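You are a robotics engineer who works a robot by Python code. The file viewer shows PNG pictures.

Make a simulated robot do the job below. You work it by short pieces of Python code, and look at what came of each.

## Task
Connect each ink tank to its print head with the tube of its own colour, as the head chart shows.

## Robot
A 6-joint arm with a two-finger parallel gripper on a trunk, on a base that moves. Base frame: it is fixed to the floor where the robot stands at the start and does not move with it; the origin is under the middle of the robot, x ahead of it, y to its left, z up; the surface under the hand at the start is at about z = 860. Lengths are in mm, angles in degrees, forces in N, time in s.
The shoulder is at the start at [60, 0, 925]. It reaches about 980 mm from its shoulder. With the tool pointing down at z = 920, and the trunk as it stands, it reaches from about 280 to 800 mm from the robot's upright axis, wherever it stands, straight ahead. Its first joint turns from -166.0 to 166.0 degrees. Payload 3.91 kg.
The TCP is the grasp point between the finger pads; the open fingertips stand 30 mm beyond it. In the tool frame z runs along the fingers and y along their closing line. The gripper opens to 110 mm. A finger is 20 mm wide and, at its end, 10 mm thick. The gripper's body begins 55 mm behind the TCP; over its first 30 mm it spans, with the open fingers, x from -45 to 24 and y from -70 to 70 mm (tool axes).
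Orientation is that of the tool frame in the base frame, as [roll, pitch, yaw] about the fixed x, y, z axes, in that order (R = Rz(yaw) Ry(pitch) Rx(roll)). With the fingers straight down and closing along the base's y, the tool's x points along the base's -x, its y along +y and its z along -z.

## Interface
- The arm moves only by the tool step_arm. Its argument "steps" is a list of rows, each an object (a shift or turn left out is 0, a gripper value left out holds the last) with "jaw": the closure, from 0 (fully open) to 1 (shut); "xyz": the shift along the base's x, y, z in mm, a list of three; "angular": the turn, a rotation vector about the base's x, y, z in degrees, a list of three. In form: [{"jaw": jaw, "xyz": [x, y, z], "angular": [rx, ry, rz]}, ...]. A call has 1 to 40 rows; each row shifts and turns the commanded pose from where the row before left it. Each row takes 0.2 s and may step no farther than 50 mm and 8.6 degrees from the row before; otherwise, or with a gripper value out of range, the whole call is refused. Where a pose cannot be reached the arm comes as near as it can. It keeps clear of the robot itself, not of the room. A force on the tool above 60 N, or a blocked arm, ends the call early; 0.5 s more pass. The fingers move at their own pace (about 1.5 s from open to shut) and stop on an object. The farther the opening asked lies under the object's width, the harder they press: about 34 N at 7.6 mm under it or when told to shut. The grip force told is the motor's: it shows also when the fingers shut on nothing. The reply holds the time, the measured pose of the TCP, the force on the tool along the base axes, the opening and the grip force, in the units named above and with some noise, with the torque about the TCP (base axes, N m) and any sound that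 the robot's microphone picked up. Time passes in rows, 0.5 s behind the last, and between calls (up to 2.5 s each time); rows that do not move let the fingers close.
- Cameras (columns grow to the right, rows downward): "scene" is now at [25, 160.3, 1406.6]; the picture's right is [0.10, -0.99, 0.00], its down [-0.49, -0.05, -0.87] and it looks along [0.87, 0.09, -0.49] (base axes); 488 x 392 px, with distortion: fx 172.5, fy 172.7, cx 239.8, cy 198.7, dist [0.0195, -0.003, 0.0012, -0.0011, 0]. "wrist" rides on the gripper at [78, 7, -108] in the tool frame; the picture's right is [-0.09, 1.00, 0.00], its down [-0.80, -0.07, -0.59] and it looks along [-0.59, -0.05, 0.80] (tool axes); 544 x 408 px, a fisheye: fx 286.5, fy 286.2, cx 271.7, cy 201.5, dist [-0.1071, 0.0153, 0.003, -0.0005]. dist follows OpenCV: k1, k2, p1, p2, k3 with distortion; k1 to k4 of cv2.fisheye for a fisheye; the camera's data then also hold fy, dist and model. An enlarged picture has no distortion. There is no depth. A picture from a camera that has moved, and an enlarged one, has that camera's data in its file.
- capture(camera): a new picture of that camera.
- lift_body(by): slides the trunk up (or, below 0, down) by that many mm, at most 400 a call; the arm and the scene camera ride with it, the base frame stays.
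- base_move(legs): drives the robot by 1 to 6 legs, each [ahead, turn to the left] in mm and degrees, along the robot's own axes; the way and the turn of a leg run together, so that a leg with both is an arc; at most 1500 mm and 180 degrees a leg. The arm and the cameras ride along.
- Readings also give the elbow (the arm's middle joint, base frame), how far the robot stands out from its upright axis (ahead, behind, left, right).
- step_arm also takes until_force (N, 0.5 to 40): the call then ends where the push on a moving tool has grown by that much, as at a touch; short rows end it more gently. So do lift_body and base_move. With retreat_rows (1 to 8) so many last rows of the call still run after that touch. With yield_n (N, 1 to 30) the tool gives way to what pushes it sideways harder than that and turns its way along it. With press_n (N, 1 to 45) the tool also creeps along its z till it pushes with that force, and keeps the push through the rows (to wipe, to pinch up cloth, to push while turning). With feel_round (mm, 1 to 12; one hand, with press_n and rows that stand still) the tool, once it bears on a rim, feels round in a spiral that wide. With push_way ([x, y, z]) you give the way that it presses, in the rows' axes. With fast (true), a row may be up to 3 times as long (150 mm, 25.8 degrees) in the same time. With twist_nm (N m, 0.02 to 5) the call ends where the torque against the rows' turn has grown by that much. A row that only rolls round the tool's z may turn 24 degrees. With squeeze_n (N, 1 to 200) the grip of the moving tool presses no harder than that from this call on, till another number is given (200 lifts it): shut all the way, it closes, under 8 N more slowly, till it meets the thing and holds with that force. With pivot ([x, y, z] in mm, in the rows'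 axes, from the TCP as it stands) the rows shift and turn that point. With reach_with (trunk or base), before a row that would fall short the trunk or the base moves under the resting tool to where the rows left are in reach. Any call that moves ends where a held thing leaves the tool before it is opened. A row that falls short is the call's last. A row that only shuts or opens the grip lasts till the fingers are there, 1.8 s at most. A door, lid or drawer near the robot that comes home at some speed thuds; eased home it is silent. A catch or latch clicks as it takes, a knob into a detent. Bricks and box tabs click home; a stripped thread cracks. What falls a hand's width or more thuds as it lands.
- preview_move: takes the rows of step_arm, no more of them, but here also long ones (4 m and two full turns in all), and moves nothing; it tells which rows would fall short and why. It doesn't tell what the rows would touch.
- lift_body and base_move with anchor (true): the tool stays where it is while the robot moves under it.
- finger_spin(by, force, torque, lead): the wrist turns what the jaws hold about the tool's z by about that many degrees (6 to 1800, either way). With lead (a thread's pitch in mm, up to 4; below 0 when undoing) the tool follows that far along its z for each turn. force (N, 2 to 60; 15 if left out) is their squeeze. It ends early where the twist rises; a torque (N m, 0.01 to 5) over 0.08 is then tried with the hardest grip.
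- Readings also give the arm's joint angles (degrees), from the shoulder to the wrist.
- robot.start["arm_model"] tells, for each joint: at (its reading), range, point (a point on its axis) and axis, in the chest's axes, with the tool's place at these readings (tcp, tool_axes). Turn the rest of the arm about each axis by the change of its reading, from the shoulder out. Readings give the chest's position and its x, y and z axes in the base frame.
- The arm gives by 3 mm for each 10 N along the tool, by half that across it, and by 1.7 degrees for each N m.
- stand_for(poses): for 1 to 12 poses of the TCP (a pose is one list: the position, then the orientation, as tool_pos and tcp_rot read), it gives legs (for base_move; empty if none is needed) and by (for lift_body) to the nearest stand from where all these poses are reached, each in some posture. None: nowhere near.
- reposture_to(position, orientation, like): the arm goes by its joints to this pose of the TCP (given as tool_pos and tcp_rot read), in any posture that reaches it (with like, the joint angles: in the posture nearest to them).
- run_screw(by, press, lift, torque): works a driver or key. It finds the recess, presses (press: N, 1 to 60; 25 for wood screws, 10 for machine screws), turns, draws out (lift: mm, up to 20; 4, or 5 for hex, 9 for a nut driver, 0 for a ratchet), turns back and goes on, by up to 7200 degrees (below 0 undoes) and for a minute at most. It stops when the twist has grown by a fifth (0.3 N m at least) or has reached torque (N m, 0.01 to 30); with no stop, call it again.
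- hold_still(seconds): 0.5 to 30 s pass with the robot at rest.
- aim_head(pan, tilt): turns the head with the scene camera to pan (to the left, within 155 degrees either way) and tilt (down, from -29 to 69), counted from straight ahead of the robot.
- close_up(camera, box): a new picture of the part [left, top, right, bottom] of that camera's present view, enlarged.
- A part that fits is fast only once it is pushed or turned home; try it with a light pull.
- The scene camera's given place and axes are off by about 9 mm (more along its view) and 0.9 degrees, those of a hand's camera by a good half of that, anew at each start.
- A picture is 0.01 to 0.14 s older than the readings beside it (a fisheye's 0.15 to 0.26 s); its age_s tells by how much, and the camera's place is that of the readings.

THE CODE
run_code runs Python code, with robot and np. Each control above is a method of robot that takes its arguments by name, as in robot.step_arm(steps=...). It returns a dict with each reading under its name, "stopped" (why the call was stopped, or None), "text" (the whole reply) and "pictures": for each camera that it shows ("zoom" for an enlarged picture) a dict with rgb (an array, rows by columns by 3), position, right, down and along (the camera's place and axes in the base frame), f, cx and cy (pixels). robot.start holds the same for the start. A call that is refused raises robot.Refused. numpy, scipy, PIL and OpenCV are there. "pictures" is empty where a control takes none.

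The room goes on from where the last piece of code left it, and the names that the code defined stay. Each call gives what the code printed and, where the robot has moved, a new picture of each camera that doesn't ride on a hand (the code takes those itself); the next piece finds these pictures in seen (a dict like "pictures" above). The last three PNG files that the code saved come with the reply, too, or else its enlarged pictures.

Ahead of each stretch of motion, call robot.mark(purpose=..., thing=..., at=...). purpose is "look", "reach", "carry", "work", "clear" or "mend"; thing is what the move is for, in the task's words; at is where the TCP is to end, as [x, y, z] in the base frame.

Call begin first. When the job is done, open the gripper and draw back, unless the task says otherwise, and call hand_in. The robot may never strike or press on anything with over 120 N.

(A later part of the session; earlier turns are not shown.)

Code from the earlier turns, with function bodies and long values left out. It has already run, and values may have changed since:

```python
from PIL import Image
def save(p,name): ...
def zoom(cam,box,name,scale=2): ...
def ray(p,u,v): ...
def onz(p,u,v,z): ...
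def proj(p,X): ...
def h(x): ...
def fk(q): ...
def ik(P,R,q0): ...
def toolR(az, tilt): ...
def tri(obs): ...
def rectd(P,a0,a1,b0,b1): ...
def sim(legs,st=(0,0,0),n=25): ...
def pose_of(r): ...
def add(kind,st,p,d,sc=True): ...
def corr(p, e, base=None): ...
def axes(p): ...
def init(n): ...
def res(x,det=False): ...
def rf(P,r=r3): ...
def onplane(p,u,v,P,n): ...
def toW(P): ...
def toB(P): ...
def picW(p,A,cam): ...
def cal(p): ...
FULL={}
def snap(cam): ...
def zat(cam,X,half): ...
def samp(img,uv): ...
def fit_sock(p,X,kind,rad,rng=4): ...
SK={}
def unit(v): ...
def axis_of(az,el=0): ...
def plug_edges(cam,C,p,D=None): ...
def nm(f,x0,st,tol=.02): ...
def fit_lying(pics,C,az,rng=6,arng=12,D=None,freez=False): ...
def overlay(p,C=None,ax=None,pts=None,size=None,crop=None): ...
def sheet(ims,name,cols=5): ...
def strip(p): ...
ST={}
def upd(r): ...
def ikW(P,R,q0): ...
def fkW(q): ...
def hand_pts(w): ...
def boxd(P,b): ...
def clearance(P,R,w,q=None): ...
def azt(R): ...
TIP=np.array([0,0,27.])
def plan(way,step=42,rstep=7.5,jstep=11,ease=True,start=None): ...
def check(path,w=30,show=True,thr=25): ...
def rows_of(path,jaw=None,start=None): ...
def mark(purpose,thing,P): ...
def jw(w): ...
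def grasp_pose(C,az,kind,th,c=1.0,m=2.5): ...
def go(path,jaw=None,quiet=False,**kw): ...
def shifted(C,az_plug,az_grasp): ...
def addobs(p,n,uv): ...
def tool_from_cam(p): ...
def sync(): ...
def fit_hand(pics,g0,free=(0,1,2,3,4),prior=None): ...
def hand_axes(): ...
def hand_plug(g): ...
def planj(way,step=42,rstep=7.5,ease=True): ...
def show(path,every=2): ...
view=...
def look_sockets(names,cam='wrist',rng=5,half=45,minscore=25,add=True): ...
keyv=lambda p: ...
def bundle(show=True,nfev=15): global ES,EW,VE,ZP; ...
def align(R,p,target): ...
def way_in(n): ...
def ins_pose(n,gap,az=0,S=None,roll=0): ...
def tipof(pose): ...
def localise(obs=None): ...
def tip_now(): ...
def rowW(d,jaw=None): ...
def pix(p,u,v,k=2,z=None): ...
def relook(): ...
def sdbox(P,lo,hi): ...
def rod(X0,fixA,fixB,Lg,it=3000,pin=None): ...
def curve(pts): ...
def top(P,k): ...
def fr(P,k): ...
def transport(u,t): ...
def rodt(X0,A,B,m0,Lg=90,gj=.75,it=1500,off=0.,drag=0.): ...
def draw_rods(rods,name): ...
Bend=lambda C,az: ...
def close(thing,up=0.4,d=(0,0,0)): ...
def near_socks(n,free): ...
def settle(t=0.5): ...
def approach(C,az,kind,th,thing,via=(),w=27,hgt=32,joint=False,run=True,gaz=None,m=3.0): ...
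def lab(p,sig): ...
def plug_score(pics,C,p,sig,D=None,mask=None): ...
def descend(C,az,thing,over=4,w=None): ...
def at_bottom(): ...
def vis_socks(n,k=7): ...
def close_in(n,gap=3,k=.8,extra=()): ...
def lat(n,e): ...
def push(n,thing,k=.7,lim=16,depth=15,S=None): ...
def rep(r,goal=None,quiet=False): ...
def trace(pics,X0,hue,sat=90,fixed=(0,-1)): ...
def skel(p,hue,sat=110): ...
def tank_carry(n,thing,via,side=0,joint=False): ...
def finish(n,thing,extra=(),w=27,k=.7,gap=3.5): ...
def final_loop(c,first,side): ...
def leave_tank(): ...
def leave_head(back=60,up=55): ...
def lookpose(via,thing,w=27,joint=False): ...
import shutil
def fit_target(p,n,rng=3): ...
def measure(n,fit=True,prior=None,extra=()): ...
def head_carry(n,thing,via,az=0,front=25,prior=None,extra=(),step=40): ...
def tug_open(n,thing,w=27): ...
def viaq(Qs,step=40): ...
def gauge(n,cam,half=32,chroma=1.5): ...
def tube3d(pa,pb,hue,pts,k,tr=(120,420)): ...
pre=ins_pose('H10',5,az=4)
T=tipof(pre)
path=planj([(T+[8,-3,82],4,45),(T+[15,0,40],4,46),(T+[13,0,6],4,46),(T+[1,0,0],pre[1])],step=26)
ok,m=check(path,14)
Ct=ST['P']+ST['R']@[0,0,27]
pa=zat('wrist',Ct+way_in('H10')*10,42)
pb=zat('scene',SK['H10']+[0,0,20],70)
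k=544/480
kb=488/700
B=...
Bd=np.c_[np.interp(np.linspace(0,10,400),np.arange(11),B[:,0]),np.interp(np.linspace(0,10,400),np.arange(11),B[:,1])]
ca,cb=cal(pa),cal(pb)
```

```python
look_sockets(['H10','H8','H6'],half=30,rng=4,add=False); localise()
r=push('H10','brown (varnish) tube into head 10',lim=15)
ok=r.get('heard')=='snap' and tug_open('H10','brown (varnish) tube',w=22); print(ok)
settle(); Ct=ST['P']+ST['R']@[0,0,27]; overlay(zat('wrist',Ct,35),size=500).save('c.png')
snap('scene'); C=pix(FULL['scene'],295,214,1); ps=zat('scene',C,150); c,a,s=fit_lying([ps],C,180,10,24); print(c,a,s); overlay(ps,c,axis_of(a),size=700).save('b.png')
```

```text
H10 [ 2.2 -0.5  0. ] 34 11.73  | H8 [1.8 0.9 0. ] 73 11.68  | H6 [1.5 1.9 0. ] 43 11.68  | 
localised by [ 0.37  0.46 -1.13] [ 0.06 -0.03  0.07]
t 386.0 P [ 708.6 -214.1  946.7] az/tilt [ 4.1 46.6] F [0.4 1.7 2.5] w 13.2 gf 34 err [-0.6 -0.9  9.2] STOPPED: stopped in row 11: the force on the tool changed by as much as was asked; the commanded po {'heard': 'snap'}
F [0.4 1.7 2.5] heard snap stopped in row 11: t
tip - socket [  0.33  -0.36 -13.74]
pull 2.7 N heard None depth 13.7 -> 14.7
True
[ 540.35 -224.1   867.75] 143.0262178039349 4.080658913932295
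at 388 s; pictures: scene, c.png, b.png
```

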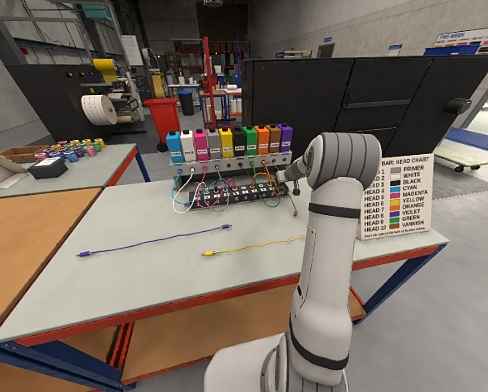

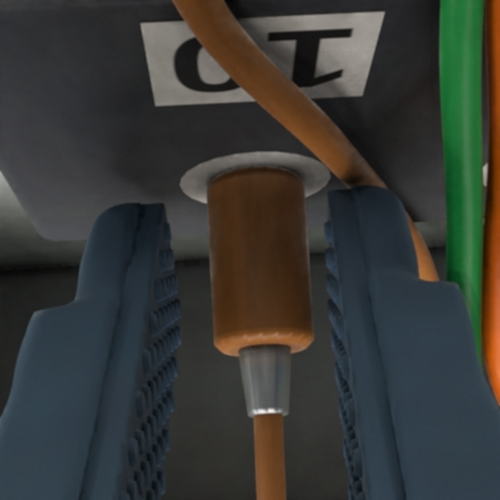

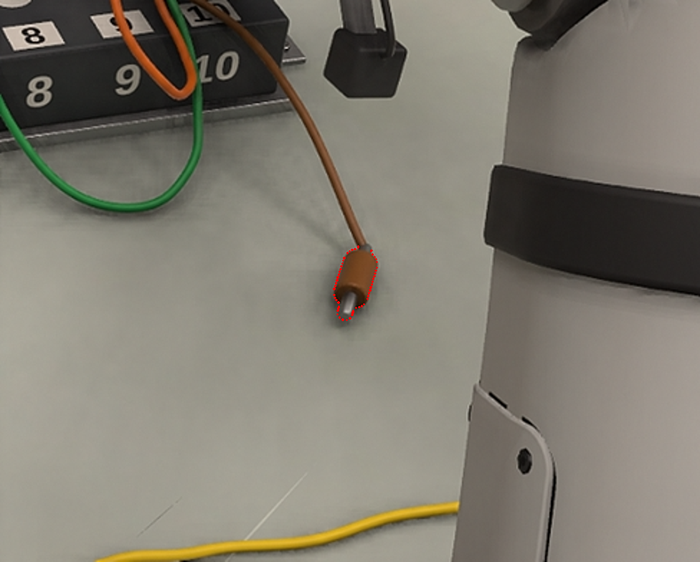

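```python
lookpose(leave_head(60,58)+[((560,-235,975),115,34)],'brown (varnish) tube',joint=True,w=31)
print(ST['q']); C=np.array([540,-224,867.75]); pw=zat('wrist',C,55); ps=zat('scene',C,100)
c,a,s=fit_lying([pw],C,143,8,24); print(c,a,s); c2,a2,s2=fit_lying([ps],C,143,8,24); print(c2,a2,s2)
sheet([overlay(pw,c,axis_of(a),size=560),overlay(ps,c2,axis_of(a2),size=700)],'a.png')
```

```text
rows 20 ok ikerr 0.0 qend [  32.   40.   61.   18.  107. -147.] min [  24.   18.   61.   18.   25. -147.] max [ 32.  40.  99.  55. 107. -61.]
  near: {'finger/bar': 12.6, 'camera/chart': 16.8, 'arm/chart': 24.9}
t 392.6 P [ 567.2 -247.4  997.9] az/tilt [115.1  34.1] F [0.  0.2 0.6] w 31.0 gf 0 err [0.9 1.3 0.5]
[  31.3   40.2    0.    61.5   18.3  107.1 -146.3]
[ 541.06 -226.64  867.75] 141.4738775178899 3.5923954478950577
[ 539.54 -224.21  867.75] 141.22070924697283 3.7974219441923314
at 393 s; pictures: scene, b.png, a.png
```

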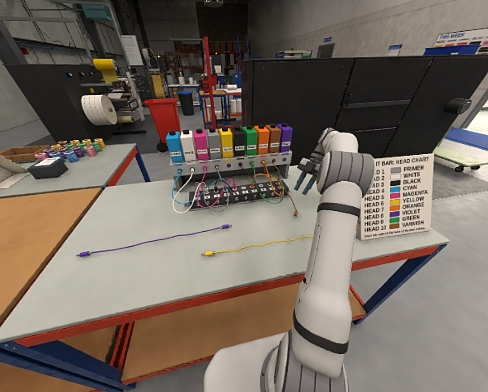

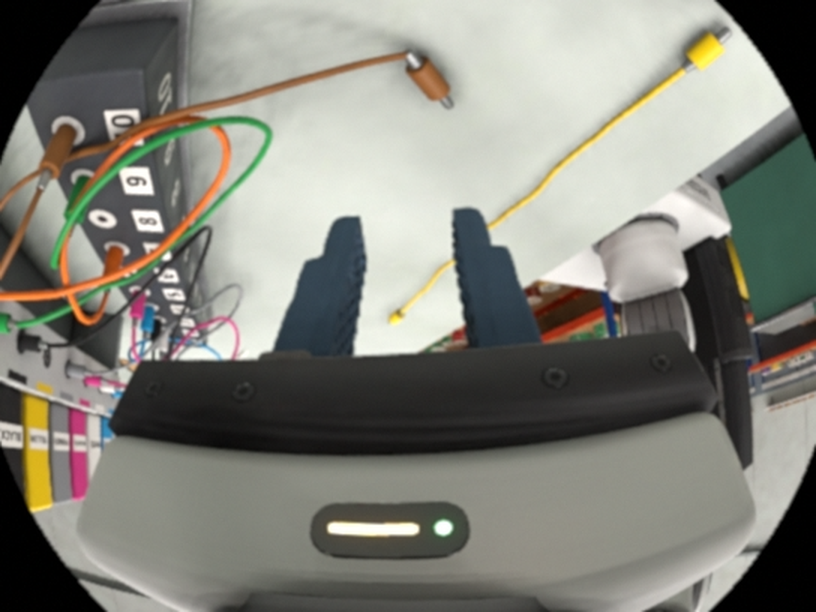

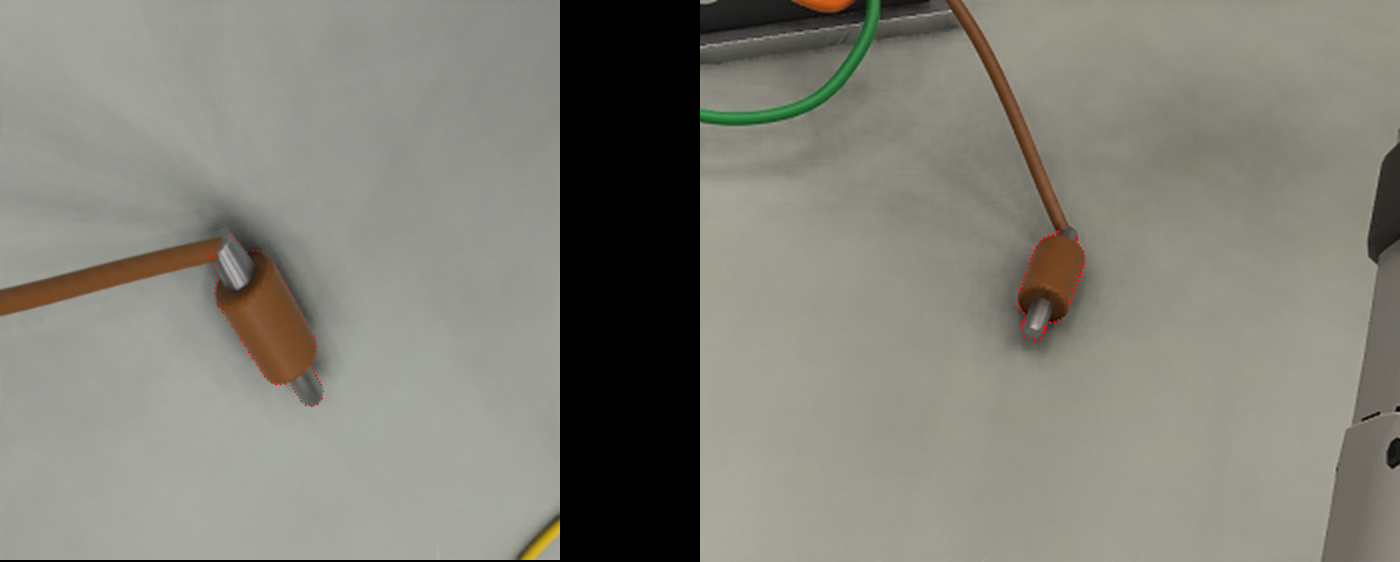

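```python
pw=approach((c+c2)/2,a,'down',36,'brown (varnish) tube',w=29,gaz=130,m=3.5); shutil.copy('a.png','c.png')
if pw is not None and np.linalg.norm(ST['C']-c)<6:
    r=descend(ST['C'],ST['az'],'brown (varnish) tube',w=26); g0=at_bottom(); close('brown tube',up=0.2)
    T0=ST['P']+ST['R']@TIP
    e=tank_carry('T9','brown (varnish) tube',[(T0+[8,0,55],126,36),((610,-215,1030),62,36)],side=0)
```

```text
rows 4 ok ikerr 0.0 qend [  29.   43.   69.   12.  102. -161.] min [  29.   41.   63.   12.  102. -161.] max [  31.   43.   69.   17.  106. -149.]
  near: {'arm/chart': 24.1}
  at grasp {'finger/table': 1.0}
t 394.5 P [ 551.2 -235.1  922.9] az/tilt [130.   36.1] F [ 0.2 -1.  -0.2] w 29.4 gf 0 err [-0.1  2.4 -0.6]
plug [ 542.77 -225.89  867.75] 140.9 moved [ 2.48 -0.46  0.  ] score 3.80
['a touch in row 5; it went on from row 10'] [-0.4  0.6  0.7]
lowest corner 860.6 pos err [-0.78 -1.94  0.23]
plug in hand: along 2.2 up 0.7 y -0.3 az 141.0 score 3.42
t 398.7 P [ 550.1 -240.2  890.6] az/tilt [129.5  36.1] F [-0.3  0.2  1.6] w 13.4 gf 34
rows 23 ok ikerr 0.0 qend [ 19.  38.  65.  17.  45. -29.] min [  19.   22.   63.   12.   43. -161.] max [ 34.  44.  84.  37. 106. -29.]
  near: {'finger/table': 15.4, 'camera/chart': 4.1, 'arm/chart': 20.7}
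t 404.0 P [ 784.4 -223.2 1010.5] az/tilt [ 0.4 36. ] F [-1.1 -0.2 -0.1] w 13.4 gf 34 err [-0.1 -1.5 -2.6]
T5 [0.  3.  0.8] 45 11.45  | 
target [0.  1.  1.2] 97
g [ 3.15  0.91  0.15  1.17 -0.64] 3.02
localised by [ 0.52 -0.83 -1.23] [ 0.08 -0.21  0.06]
tip - socket [-12.18  -0.81  -0.5 ]
at 404 s; pictures: scene, c.png, a.png, b.png
```

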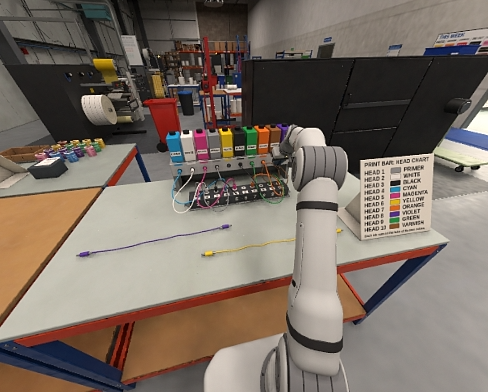

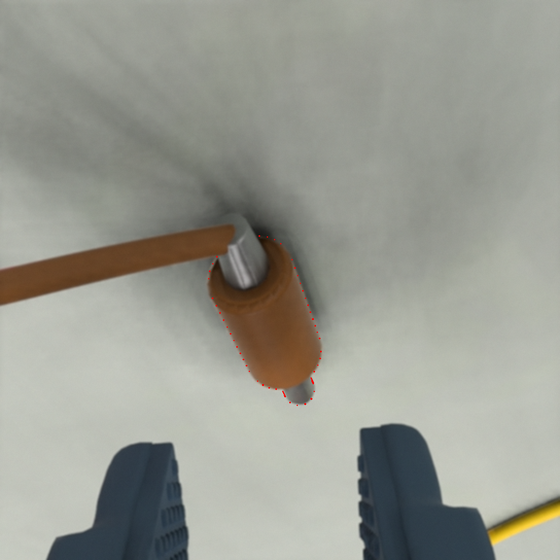

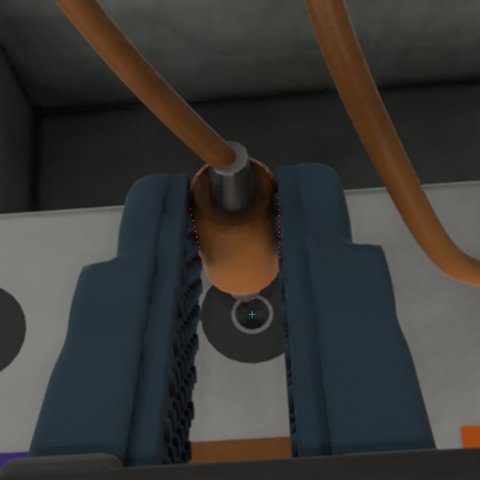

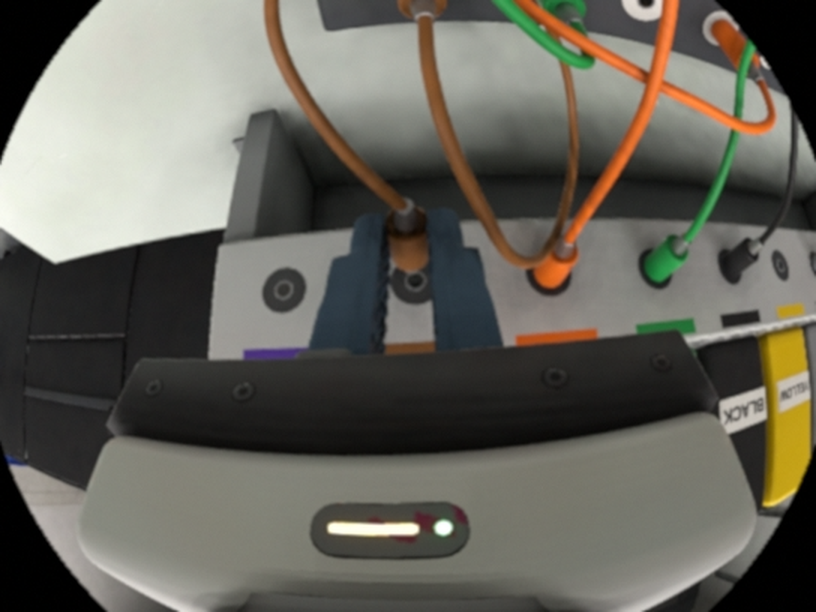

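```python
ST['g'][3]=0.6
ok=finish('T9','brown (varnish) tube into the varnish tank',k=.7,extra=['T10']); print(ok); shutil.copy('a.png','b.png')
if ok:
    snap('scene'); C=np.array([532.5,96.5,867.75]); ps=zat('scene',C,80); c,a,s=fit_lying([ps],C,-88,4,12); print(c,a,s)
```

```text
T10 [ 0.  -1.1  0.5] 43 11.46  | 
target [ 0.  -0.9  0.7] 89
localised by [ 0.25  0.85 -0.65] [ 0.05  0.09 -0.04]
tip - socket [-3.36 -1.33  1.34]
T10 [ 0.  -0.7  0.7] 44 11.4  | 
target [ 0.  -0.9  0.6] 97
localised by [-0.42  0.79 -0.42] [0.05 0.06 0.02]
tip - socket [-2.61 -0.13  0.87]
t 410.0 P [ 811.3 -223.4 1013. ] az/tilt [ 0.5 35.1] F [-5.  -0.6  1.2] w 13.4 gf 34 err [-7.4 -1.2  0.1] STOPPED: stopped in row 11: the force on the tool changed by as much as was asked; the commanded po {'heard': 'snap'}
F [-5.  -0.6  1.2] heard snap stopped in row 11: t
tip - socket [14.47 -0.83  1.92]
pull 4.4 N heard None depth 14.5 -> 14.9
True
[533.06  96.05 867.75] -88.09121109558075 5.346909072664048
at 412 s; pictures: scene, a.png, c.png, b.png
```

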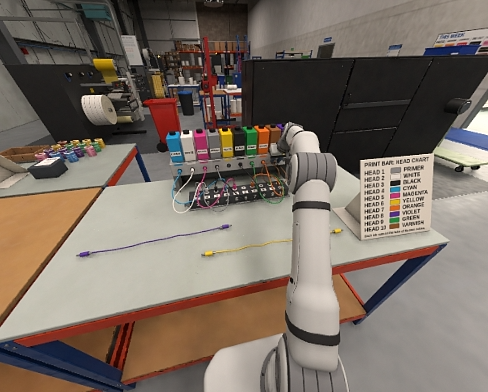

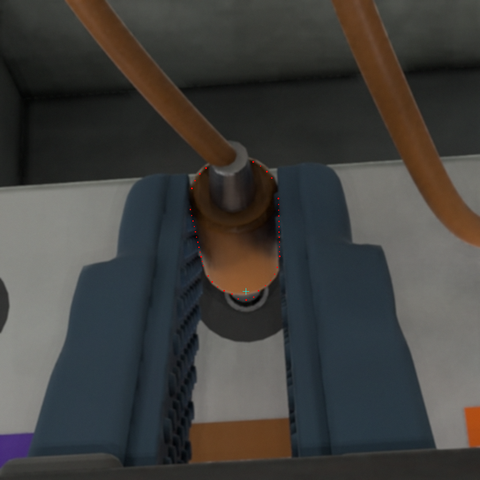

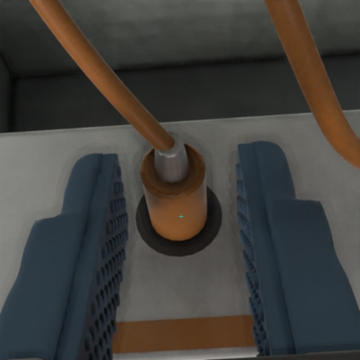

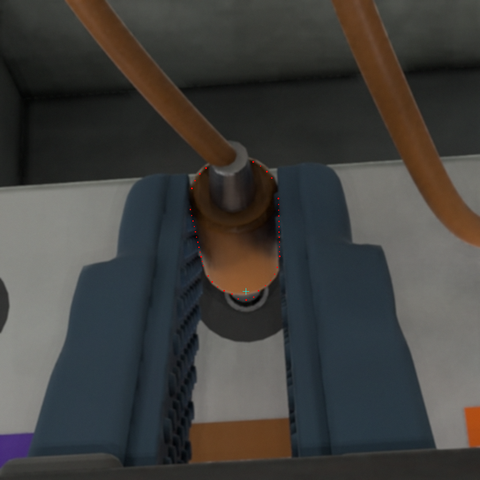

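```python
settle(); snap('scene'); K6=zat('scene',SK['H7']+[-10,-10,30],150); K7=zat('wrist',SK['H8']+[0,0,35],95)
sheet([overlay(K6,size=860),overlay(K7,size=690)],'a.png')
```

```text
at 412 s; pictures: scene, a.png
```

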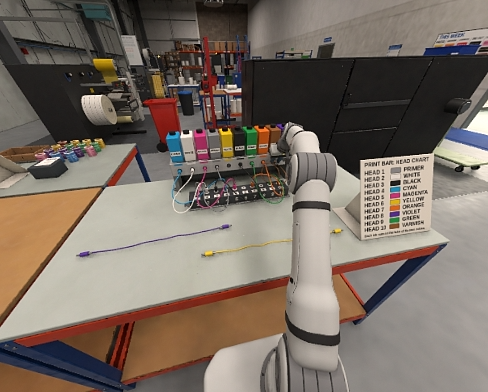

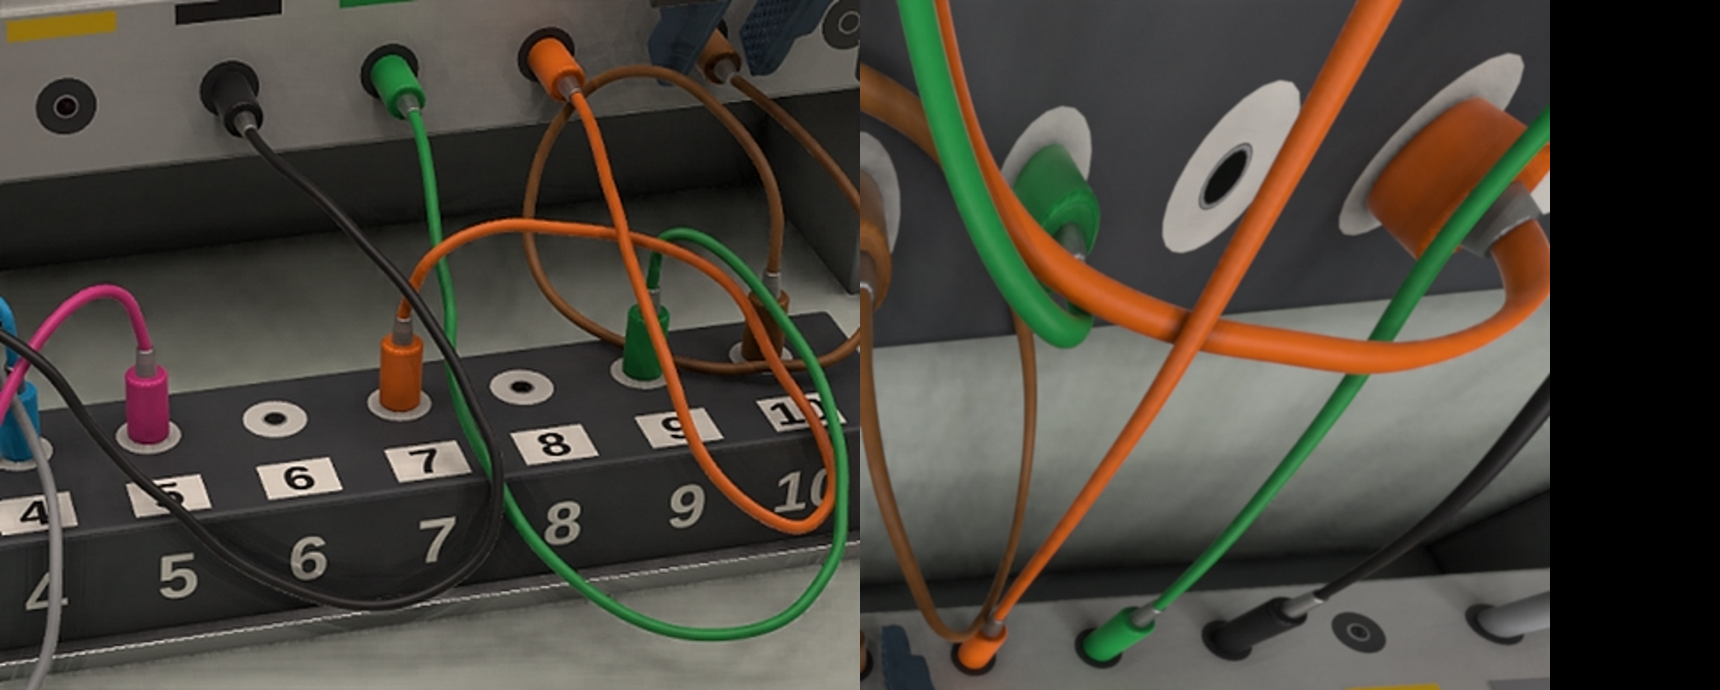

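```python
import inspect
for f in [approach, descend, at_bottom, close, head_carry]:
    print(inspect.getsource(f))
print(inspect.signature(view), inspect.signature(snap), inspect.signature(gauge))
snap('scene')
view([60,130,430,392],'a.png')
```

```text
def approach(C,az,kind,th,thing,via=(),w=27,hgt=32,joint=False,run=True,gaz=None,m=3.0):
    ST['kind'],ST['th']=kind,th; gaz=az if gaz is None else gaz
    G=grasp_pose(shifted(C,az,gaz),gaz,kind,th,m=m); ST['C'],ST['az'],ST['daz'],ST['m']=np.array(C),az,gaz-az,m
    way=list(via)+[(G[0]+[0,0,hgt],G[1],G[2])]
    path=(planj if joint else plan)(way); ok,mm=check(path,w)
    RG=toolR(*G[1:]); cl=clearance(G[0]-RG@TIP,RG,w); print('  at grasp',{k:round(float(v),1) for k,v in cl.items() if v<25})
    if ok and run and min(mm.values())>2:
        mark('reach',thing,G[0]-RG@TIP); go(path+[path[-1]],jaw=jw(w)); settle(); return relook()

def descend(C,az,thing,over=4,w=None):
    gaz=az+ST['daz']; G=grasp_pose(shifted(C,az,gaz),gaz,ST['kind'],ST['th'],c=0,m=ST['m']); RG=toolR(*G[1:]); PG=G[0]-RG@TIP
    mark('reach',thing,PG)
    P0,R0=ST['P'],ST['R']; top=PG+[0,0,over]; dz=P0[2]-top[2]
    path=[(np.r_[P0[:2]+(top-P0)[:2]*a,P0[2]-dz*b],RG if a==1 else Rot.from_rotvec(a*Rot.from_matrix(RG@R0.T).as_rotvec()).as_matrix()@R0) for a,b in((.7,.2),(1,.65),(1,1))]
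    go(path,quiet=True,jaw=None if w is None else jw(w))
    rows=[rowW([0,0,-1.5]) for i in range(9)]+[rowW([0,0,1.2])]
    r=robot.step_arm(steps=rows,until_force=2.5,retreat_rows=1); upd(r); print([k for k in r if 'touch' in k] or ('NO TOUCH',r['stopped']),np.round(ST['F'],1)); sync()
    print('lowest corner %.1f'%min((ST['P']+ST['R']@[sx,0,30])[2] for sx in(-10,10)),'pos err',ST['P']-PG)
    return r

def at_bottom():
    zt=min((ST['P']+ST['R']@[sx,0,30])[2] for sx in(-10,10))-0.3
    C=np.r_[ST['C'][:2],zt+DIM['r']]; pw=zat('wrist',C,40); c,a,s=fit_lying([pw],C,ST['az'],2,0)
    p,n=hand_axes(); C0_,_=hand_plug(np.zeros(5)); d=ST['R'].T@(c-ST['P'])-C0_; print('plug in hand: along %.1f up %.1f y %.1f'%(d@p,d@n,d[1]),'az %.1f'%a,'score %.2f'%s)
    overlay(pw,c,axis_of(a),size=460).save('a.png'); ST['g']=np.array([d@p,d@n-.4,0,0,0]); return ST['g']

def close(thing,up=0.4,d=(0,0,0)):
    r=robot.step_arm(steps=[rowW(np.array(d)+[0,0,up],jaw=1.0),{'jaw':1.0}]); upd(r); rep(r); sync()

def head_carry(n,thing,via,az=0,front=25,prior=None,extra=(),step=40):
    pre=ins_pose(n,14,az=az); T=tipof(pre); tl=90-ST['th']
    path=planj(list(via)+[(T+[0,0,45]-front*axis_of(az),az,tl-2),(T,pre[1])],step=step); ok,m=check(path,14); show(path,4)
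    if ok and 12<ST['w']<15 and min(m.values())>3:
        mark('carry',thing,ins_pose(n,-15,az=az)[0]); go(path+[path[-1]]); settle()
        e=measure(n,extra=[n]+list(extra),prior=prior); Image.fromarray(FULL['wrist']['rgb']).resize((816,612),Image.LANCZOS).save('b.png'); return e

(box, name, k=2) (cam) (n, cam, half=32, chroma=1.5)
at 412 s; pictures: a.png
```

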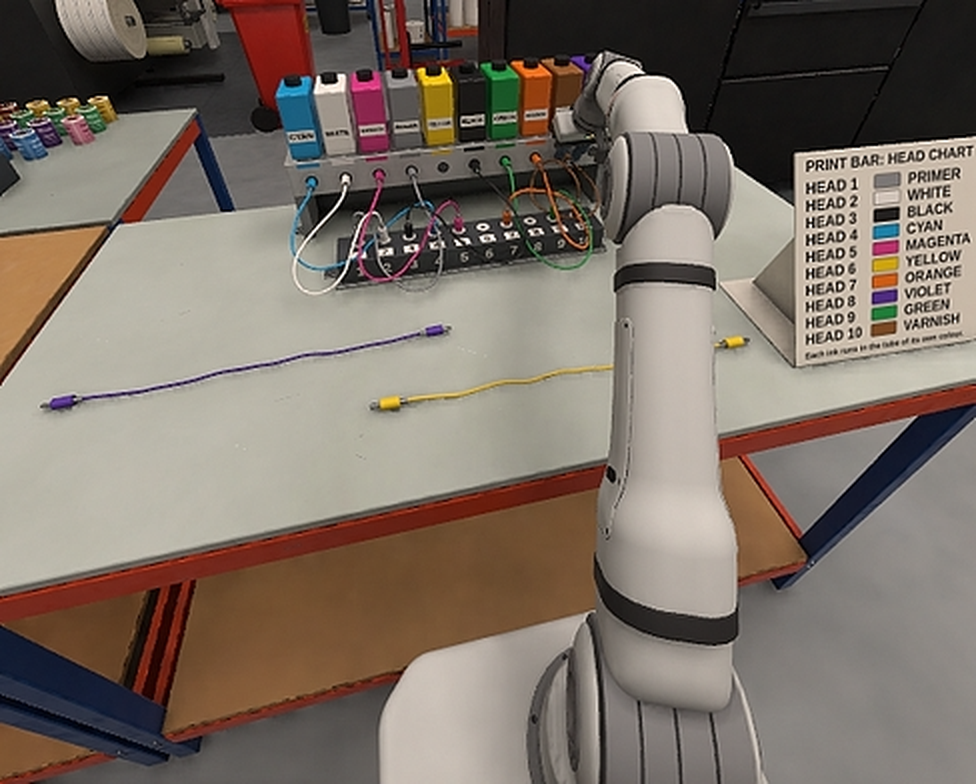

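```python
pw=approach(c,a,'up',44,'violet tube',via=leave_tank()+[((560,0,1060),45,-10)],w=24,m=5.5)
print(ST['C'],ST['az'])
```

```text
rows 21 ok ikerr 0.0 qend [-30.  27. 100. -39.  79. -46.] min [-30.  17.  57. -39.  49. -48.] max [ 20.  40. 100.  15.  93. -25.]
  near: {'finger/rack': 17.6}
  at grasp {'finger/table': 1.0}
t 416.9 P [530.9 115.3 920.9] az/tilt [ 92.2 -44. ] F [ 0.2  0.1 -0.3] w 24.1 gf 0 err [-1.5 -1.4 -1. ]
plug [535.07  96.54 867.75] -87.9 moved [2.01 0.49 0.  ] score 4.16
[535.07  96.54 867.75] -87.90379961826224
at 417 s; pictures: scene, a.png
```

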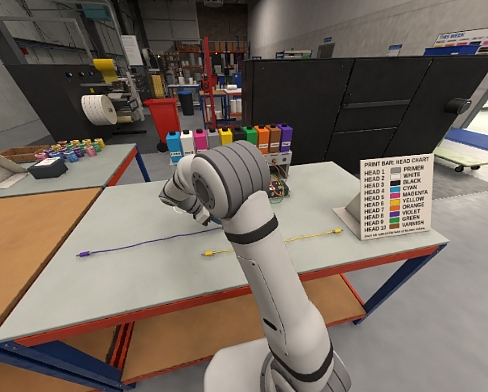

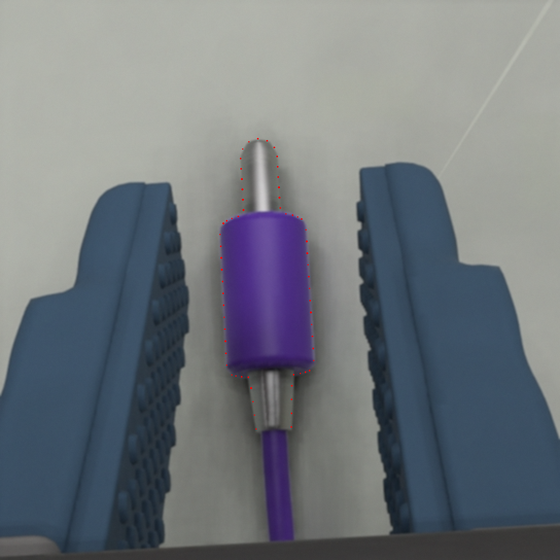

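```python
descend(ST['C'],ST['az'],'violet tube',w=None); print(at_bottom()); close('violet tube',up=0.2)
T0=ST['P']+ST['R']@TIP; print(T0)
```

```text
['a touch in row 6; it went on from row 10'] [0.  0.1 0.1]
lowest corner 861.5 pos err [2.44 1.38 0.97]
plug in hand: along 3.9 up 0.7 y 1.7 az -87.8 score 4.25
[3.95 0.25 0.   0.   0.  ]
t 421.6 P [534.1 116.  889. ] az/tilt [ 92.1 -44.4] F [ 0.8 -0.3  0.6] w 13.5 gf 34
[536.01 100.24 870.76]
at 422 s; pictures: scene, a.png
```

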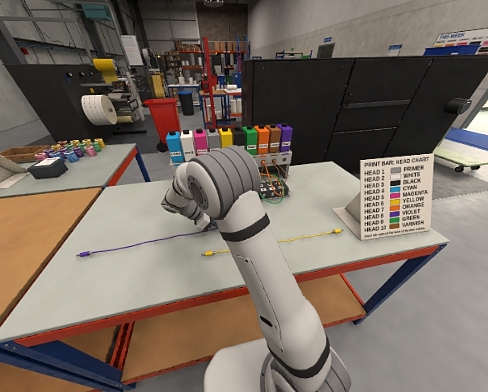

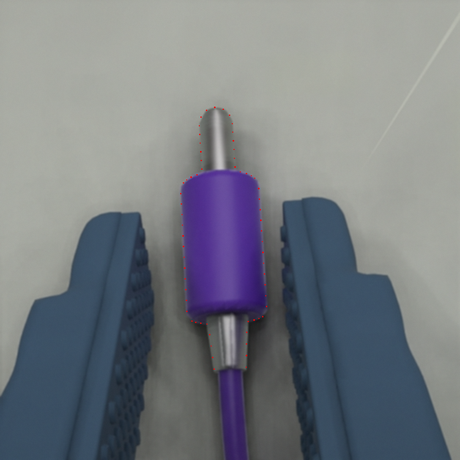

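```python
via=[(T0+[-3,-12,50],92,-43),((505,-30,1010),),((560,-135,1030),)]
n='H8'; az=10
pre=ins_pose(n,14,az=az); T=tipof(pre); tl=90-ST['th']
path=planj(list(via)+[(T+[0,0,45]-35*axis_of(az),az,tl-2),(T,pre[1])],step=40); ok,m=check(path,14); show(path,2)
print(ST['g'],T)
```

```text
rows 21 ok ikerr 0.0 qend [ 15.  23.  98.  51.  24. -67.] min [-30.   1.  98. -39.  24. -67.] max [ 19.  29. 108.  51.  80. -45.]
  near: {'finger/table': 16.2}
[535.  98. 886.] z [ 0.02 -0.7  -0.71] plug [ 0.04 -1.    0.01]
[529.  74. 943.] z [ 0.03 -0.63 -0.78] plug [-0.   -1.   -0.09]
[516.  37. 974.] z [ 0.03 -0.48 -0.88] plug [-0.12 -0.95 -0.28]
[504.   7. 995.] z [ 0.07 -0.32 -0.94] plug [-0.21 -0.87 -0.45]
[ 502.  -21. 1009.] z [ 0.14 -0.18 -0.97] plug [-0.27 -0.74 -0.61]
[ 516.  -58. 1011.] z [ 0.22 -0.07 -0.97] plug [-0.32 -0.59 -0.74]
[ 533. -109. 1017.] z [ 0.32 -0.02 -0.95] plug [-0.33 -0.44 -0.84]
[ 566. -134. 1032.] z [ 0.47  0.03 -0.88] plug [-0.24 -0.29 -0.93]
[ 638. -127. 1031.] z [ 0.61  0.1  -0.78] plug [-0.11 -0.13 -0.99]
[ 704. -125.  995.] z [ 0.69  0.12 -0.71] plug [-0.02  0.01 -1.  ]
[ 729. -120.  959.] z [ 0.71  0.12 -0.69] plug [-0. -0. -1.]
[3.95 0.25 0.   0.   0.  ] [ 729.03 -119.87  959.29]
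at 422 s; pictures: none, as the robot has not moved
```

```python
e=head_carry('H8','violet tube',via,az=10,front=35,extra=['H6'])
```

```text
rows 21 ok ikerr 0.0 qend [ 15.  23.  98.  51.  24. -67.] min [-30.   1.  98. -39.  24. -67.] max [ 19.  29. 108.  51.  80. -45.]
  near: {'finger/table': 16.2}
[535.  98. 886.] z [ 0.02 -0.7  -0.71] plug [ 0.04 -1.    0.01]
[516.  37. 974.] z [ 0.03 -0.48 -0.88] plug [-0.12 -0.95 -0.28]
[ 502.  -21. 1009.] z [ 0.14 -0.18 -0.97] plug [-0.27 -0.74 -0.61]
[ 533. -109. 1017.] z [ 0.32 -0.02 -0.95] plug [-0.33 -0.44 -0.84]
[ 638. -127. 1031.] z [ 0.61  0.1  -0.78] plug [-0.11 -0.13 -0.99]
[ 729. -120.  959.] z [ 0.71  0.12 -0.69] plug [-0. -0. -1.]
t 426.5 P [ 710.7 -126.3  979.4] az/tilt [ 9.8 45.9] F [-0.7  0.2 -0.1] w 13.5 gf 34 err [ 0.8 -3.1  1.3]
H8 [ 1.7 -0.8  0. ] 56 11.61  | H6 [ 1.3 -0.3  0. ] 80 11.56  | T5 [ 0.  -1.2  0.4] 33 11.36  | T10 [ 0.  -0.9  1.1] 38 11.41  | 
g [ 4.    0.17  0.09 -0.02 -0.43] 3.49
localised by [-0.27  0.8  -0.77] [-0.02  0.09  0.12]
tip - socket [ 0.72 -2.77 14.77]
at 427 s; pictures: scene, a.png, b.png
```

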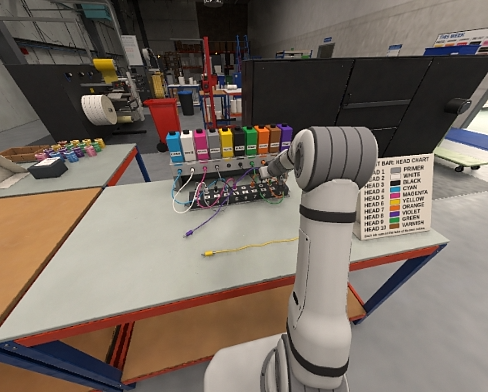

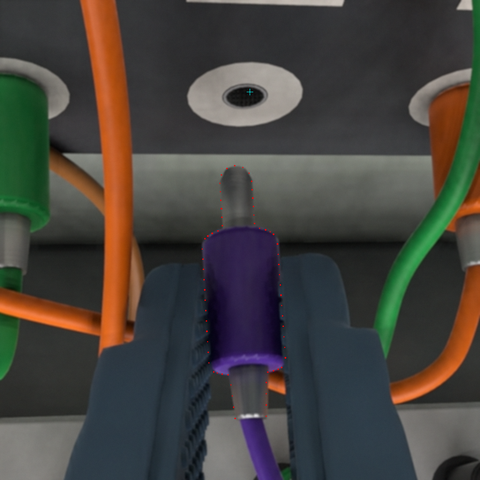

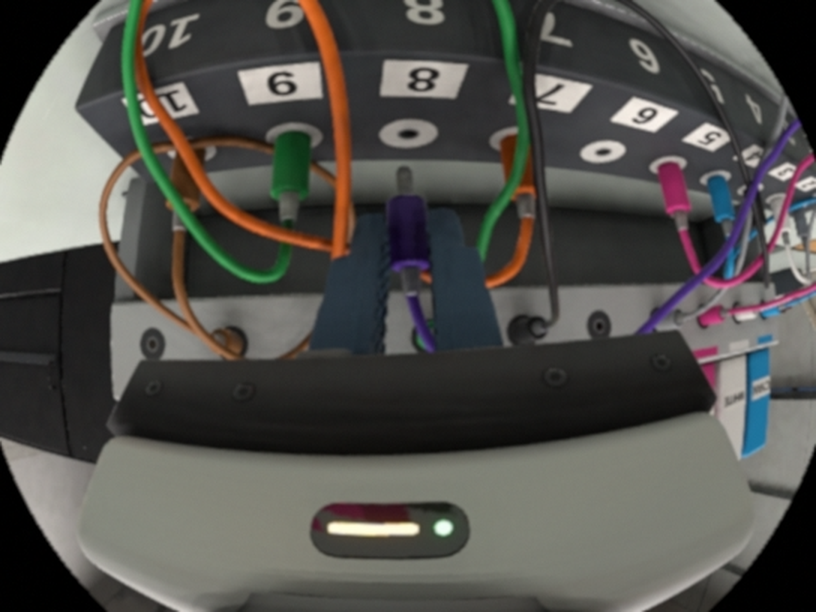

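```python
print(finish('H8','violet tube',extra=['H8','H6'],w=23,k=.7))
```

```text
H8 [ 0.7 -1.5  0. ] 43 11.49  | H6 [ 0.4 -1.8  0. ] 76 11.47  | 
localised by [-0.6   1.39  0.01] [0.02 0.11 0.09]
tip - socket [ 0.12 -0.66  1.48]
t 430.7 P [ 708.2 -123.5  949.3] az/tilt [ 9.7 46.7] F [ 0.2  0.1 14.8] w 13.5 gf 34 err [-1.6  0.1  8.8] {'heard': 'snap'}
F [ 0.2  0.1 14.8] heard snap 
tip - socket [ -0.97  -0.41 -13.81]
pull 2.7 N heard None depth 13.8 -> 13.8
True
at 432 s; pictures: scene, a.png, c.png
```

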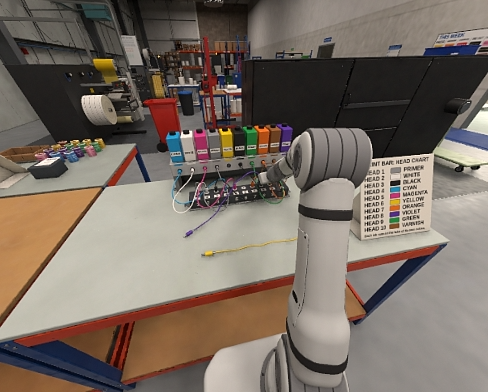

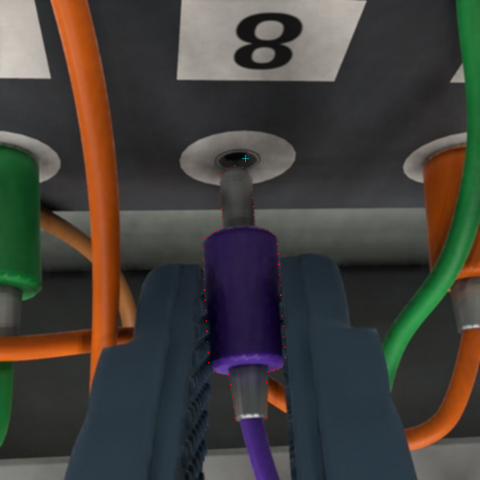

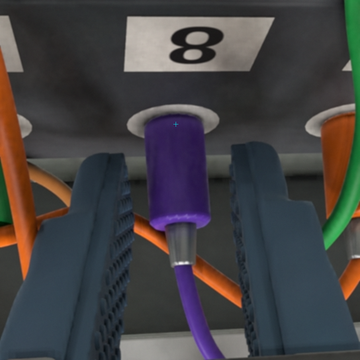

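```python
snap('scene')
view([160,130,330,275],'a.png')
```

```text
at 432 s; pictures: a.png
```

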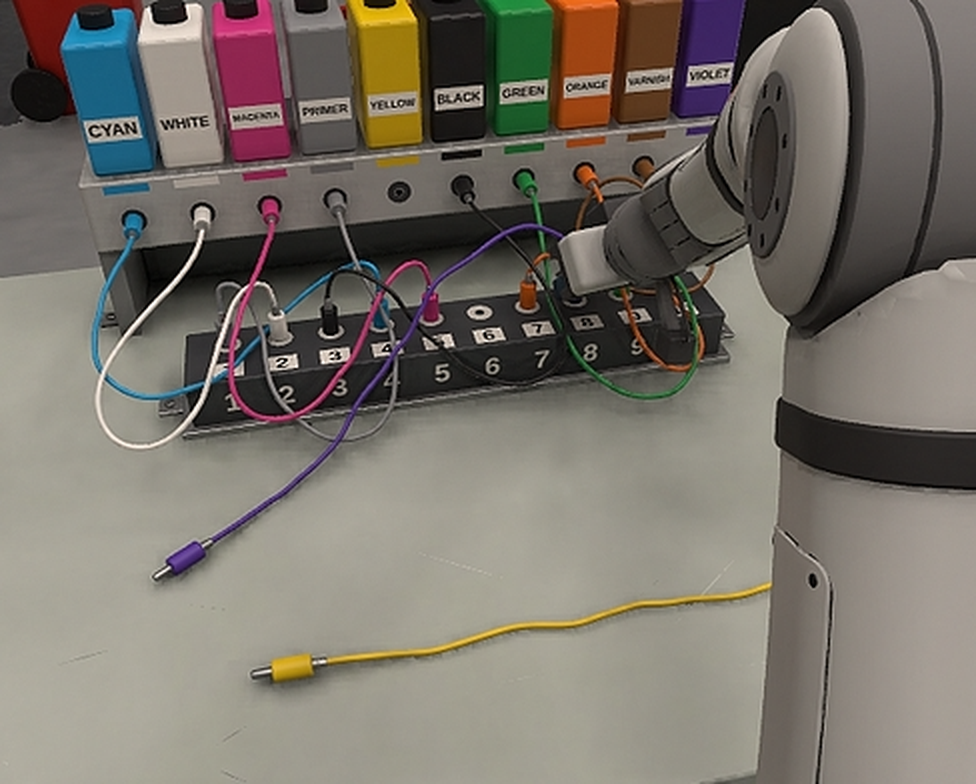

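```python
p=view([160,130,330,275],'a.png')
C=pix(p,186,557); t=pix(p,155,577); b=pix(p,210,541); az=np.degrees(np.arctan2(*(t-b)[1::-1])); print(C,az)
pz=zat('scene',C,60); c,a,s=fit_lying([pz],C,az,6,12); print(c,a,s); overlay(pz,c,axis_of(a),size=500).save('a.png')
approach(c,a,'down',37,'violet tube',via=leave_head(60,55)+[((540,40,1040),60,40)],w=27,m=3.5,gaz=a-8,run=False)
snap('wrist'); Image.fromarray(FULL['wrist']['rgb']).resize((816,612),Image.LANCZOS).save('b.png')
```

```text
[529.83 243.98 867.75] 124.53103944752708
[528.95 243.98 867.75] 124.43259763595202 5.041866648655671
rows 19 ok ikerr 0.0 qend [ -14.   27.   97.   38.   71. -122.] min [ -14.    2.   97.   38.   23. -122.] max [ 19.  27. 111.  57.  71. -61.]
  near: {'finger/bar': 17.0}
  at grasp {'finger/table': 1.0}
at 432 s; pictures: a.png, b.png
```

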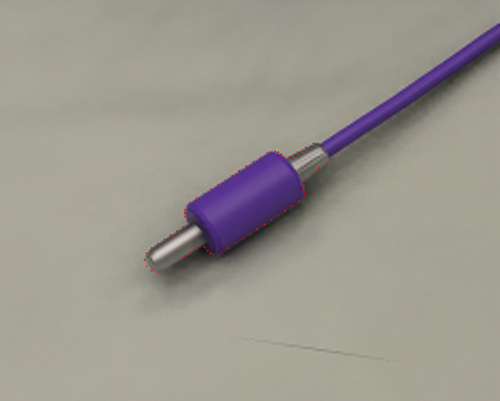

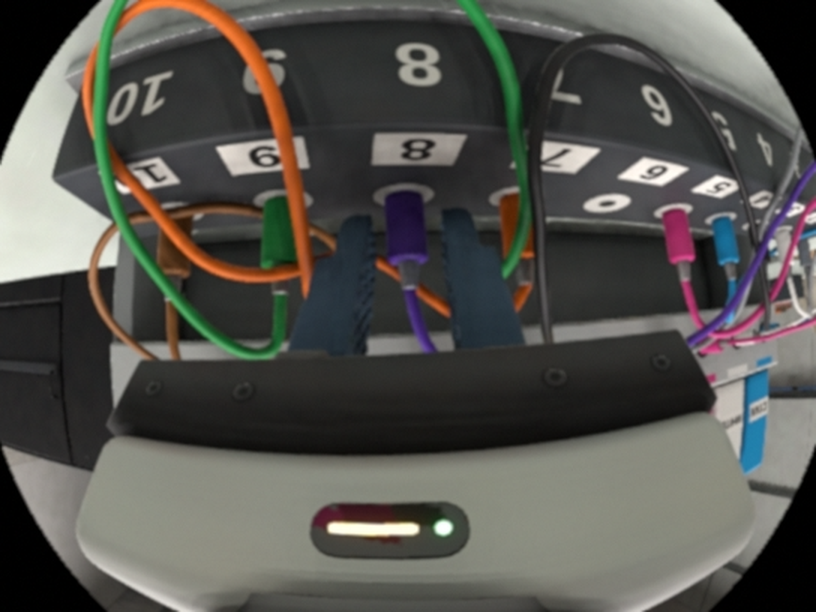

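```python
pw=approach(c,a,'down',37,'violet tube',via=leave_head(65,55)+[((540,20,1040),60,40)],w=27,m=3.5,gaz=a-6)
snap('scene'); view([160,130,330,275],'b.png')
```

```text
rows 19 ok ikerr 0.0 qend [ -14.   28.   96.   38.   72. -123.] min [ -14.    3.   96.   38.   23. -123.] max [ 20.  28. 111.  57.  72. -62.]
  near: {'finger/bar': 17.2}
  at grasp {'finger/table': 1.0}
t 436.9 P [539.3 232.  924.2] az/tilt [118.4  37.3] F [ 0.3 -0.1  1.1] w 27.6 gf 0 err [2.1 2.5 0.8]
plug [531.14 244.78 867.75] 124.1 moved [2.19 0.79 0.  ] score 4.55
at 437 s; pictures: scene, a.png, b.png
```

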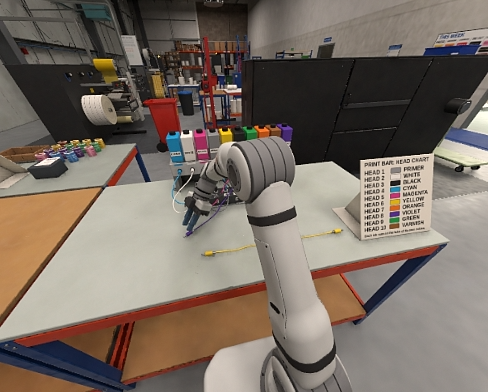

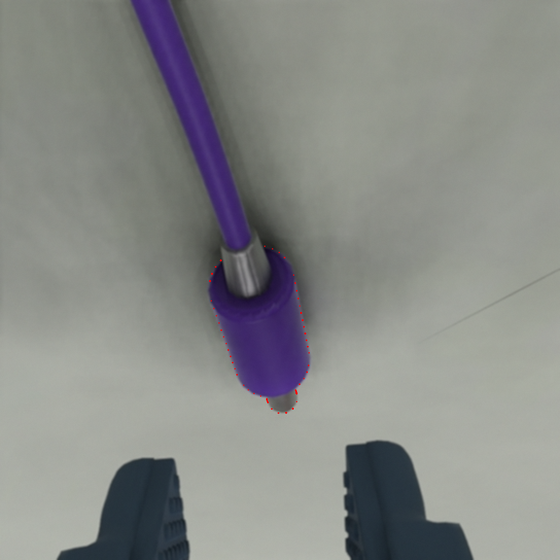

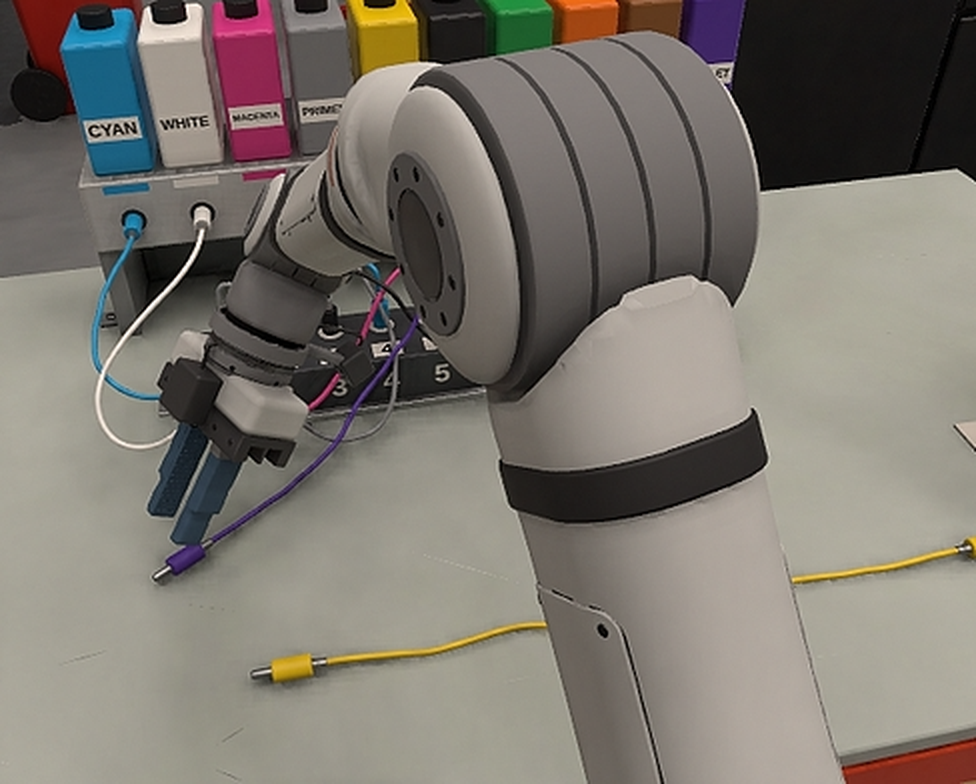

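```python
descend(ST['C'],ST['az'],'violet tube',w=None); print(at_bottom()); close('violet tube',up=0.2)
T0=ST['P']+ST['R']@TIP; print(T0)
gaz=azt(ST['R'])[0]; th=37
via=[(T0+[8,-10,55],gaz,th),((520,60,1030),gaz*.6,th),((590,-200,1060),15,th)]
n='T10'; pre=ins_pose(n,13); T=tipof(pre); side=0
path=plan(list(via)+[(T+[-70,12*side,42],4*side,th),(T+[-25,0,3],0,th),(T,pre[1])],step=40); ok,m=check(path,14); show(path,2)
```

```text
['a touch in row 4; it went on from row 10'] [-0.7  0.4  0.1]
lowest corner 861.4 pos err [-0.61 -0.62  0.99]
plug in hand: along 0.6 up 0.7 y -1.4 az 124.0 score 4.59
[0.58 0.32 0.   0.   0.  ]
t 441.2 P [538.1 228.  891.1] az/tilt [118.5  36.7] F [-0.1  0.1  0.5] w 13.5 gf 34
[531.49 242.36 869.81]
rows 24 ok ikerr 0.0 qend [ 24.  41.  58.  20.  48. -34.] min [ -13.    1.   58.   20.   46. -124.] max [ 30.  41. 110.  40.  77. -34.]
  near: {'finger/table': 16.5}
[539. 236. 914.] z [-0.29  0.53 -0.8 ] plug [-0.48  0.88 -0.  ]
[534. 191. 972.] z [-0.19  0.57 -0.8 ] plug [-0.32  0.95 -0.  ]
[ 527.  141. 1001.] z [-0.04  0.6  -0.8 ] plug [-0.06  1.    0.  ]
[ 521.   90. 1022.] z [ 0.12  0.59 -0.8 ] plug [0.19 0.98 0.  ]
[ 521.   31. 1036.] z [ 0.26  0.54 -0.8 ] plug [ 0.44  0.9  -0.  ]
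[ 531.  -34. 1046.] z [ 0.39  0.46 -0.8 ] plug [ 0.65  0.76 -0.  ]
[ 548. -103. 1054.] z [ 0.5   0.34 -0.8 ] plug [0.82 0.57 0.  ]
[ 576. -175. 1059.] z [ 0.57  0.2  -0.8 ] plug [0.94 0.34 0.  ]
[ 628. -237. 1056.] z [ 0.6   0.09 -0.8 ] plug [0.99 0.14 0.  ]
[ 697. -275. 1044.] z [ 0.6   0.01 -0.8 ] plug [1.   0.02 0.  ]
[ 761. -284. 1005.] z [ 0.6  0.  -0.8] plug [ 1.  0. -0.]
[ 802. -284.  991.] z [ 0.6  0.  -0.8] plug [ 1.  0. -0.]
at 441 s; pictures: scene, a.png
```

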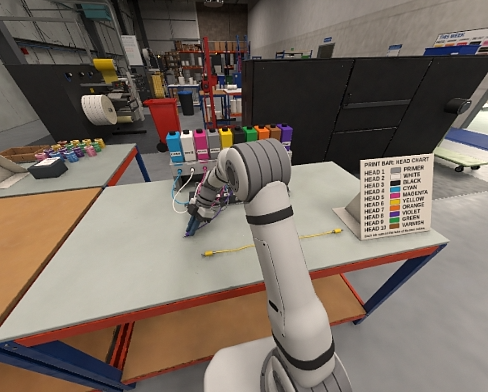

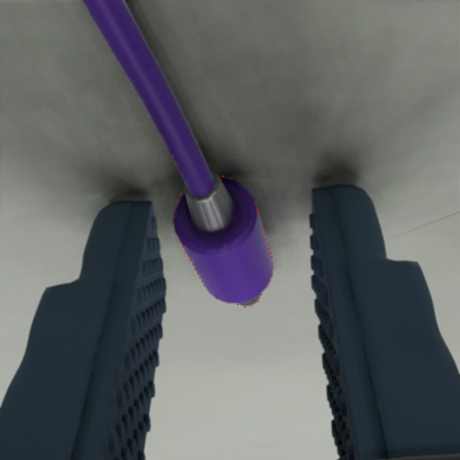

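```python
snap('scene'); p=view([255,130,325,215],'a.png',k=1.6); print(p['rgb'].shape)
```

```text
(392, 488, 3)
at 441 s; pictures: a.png
```

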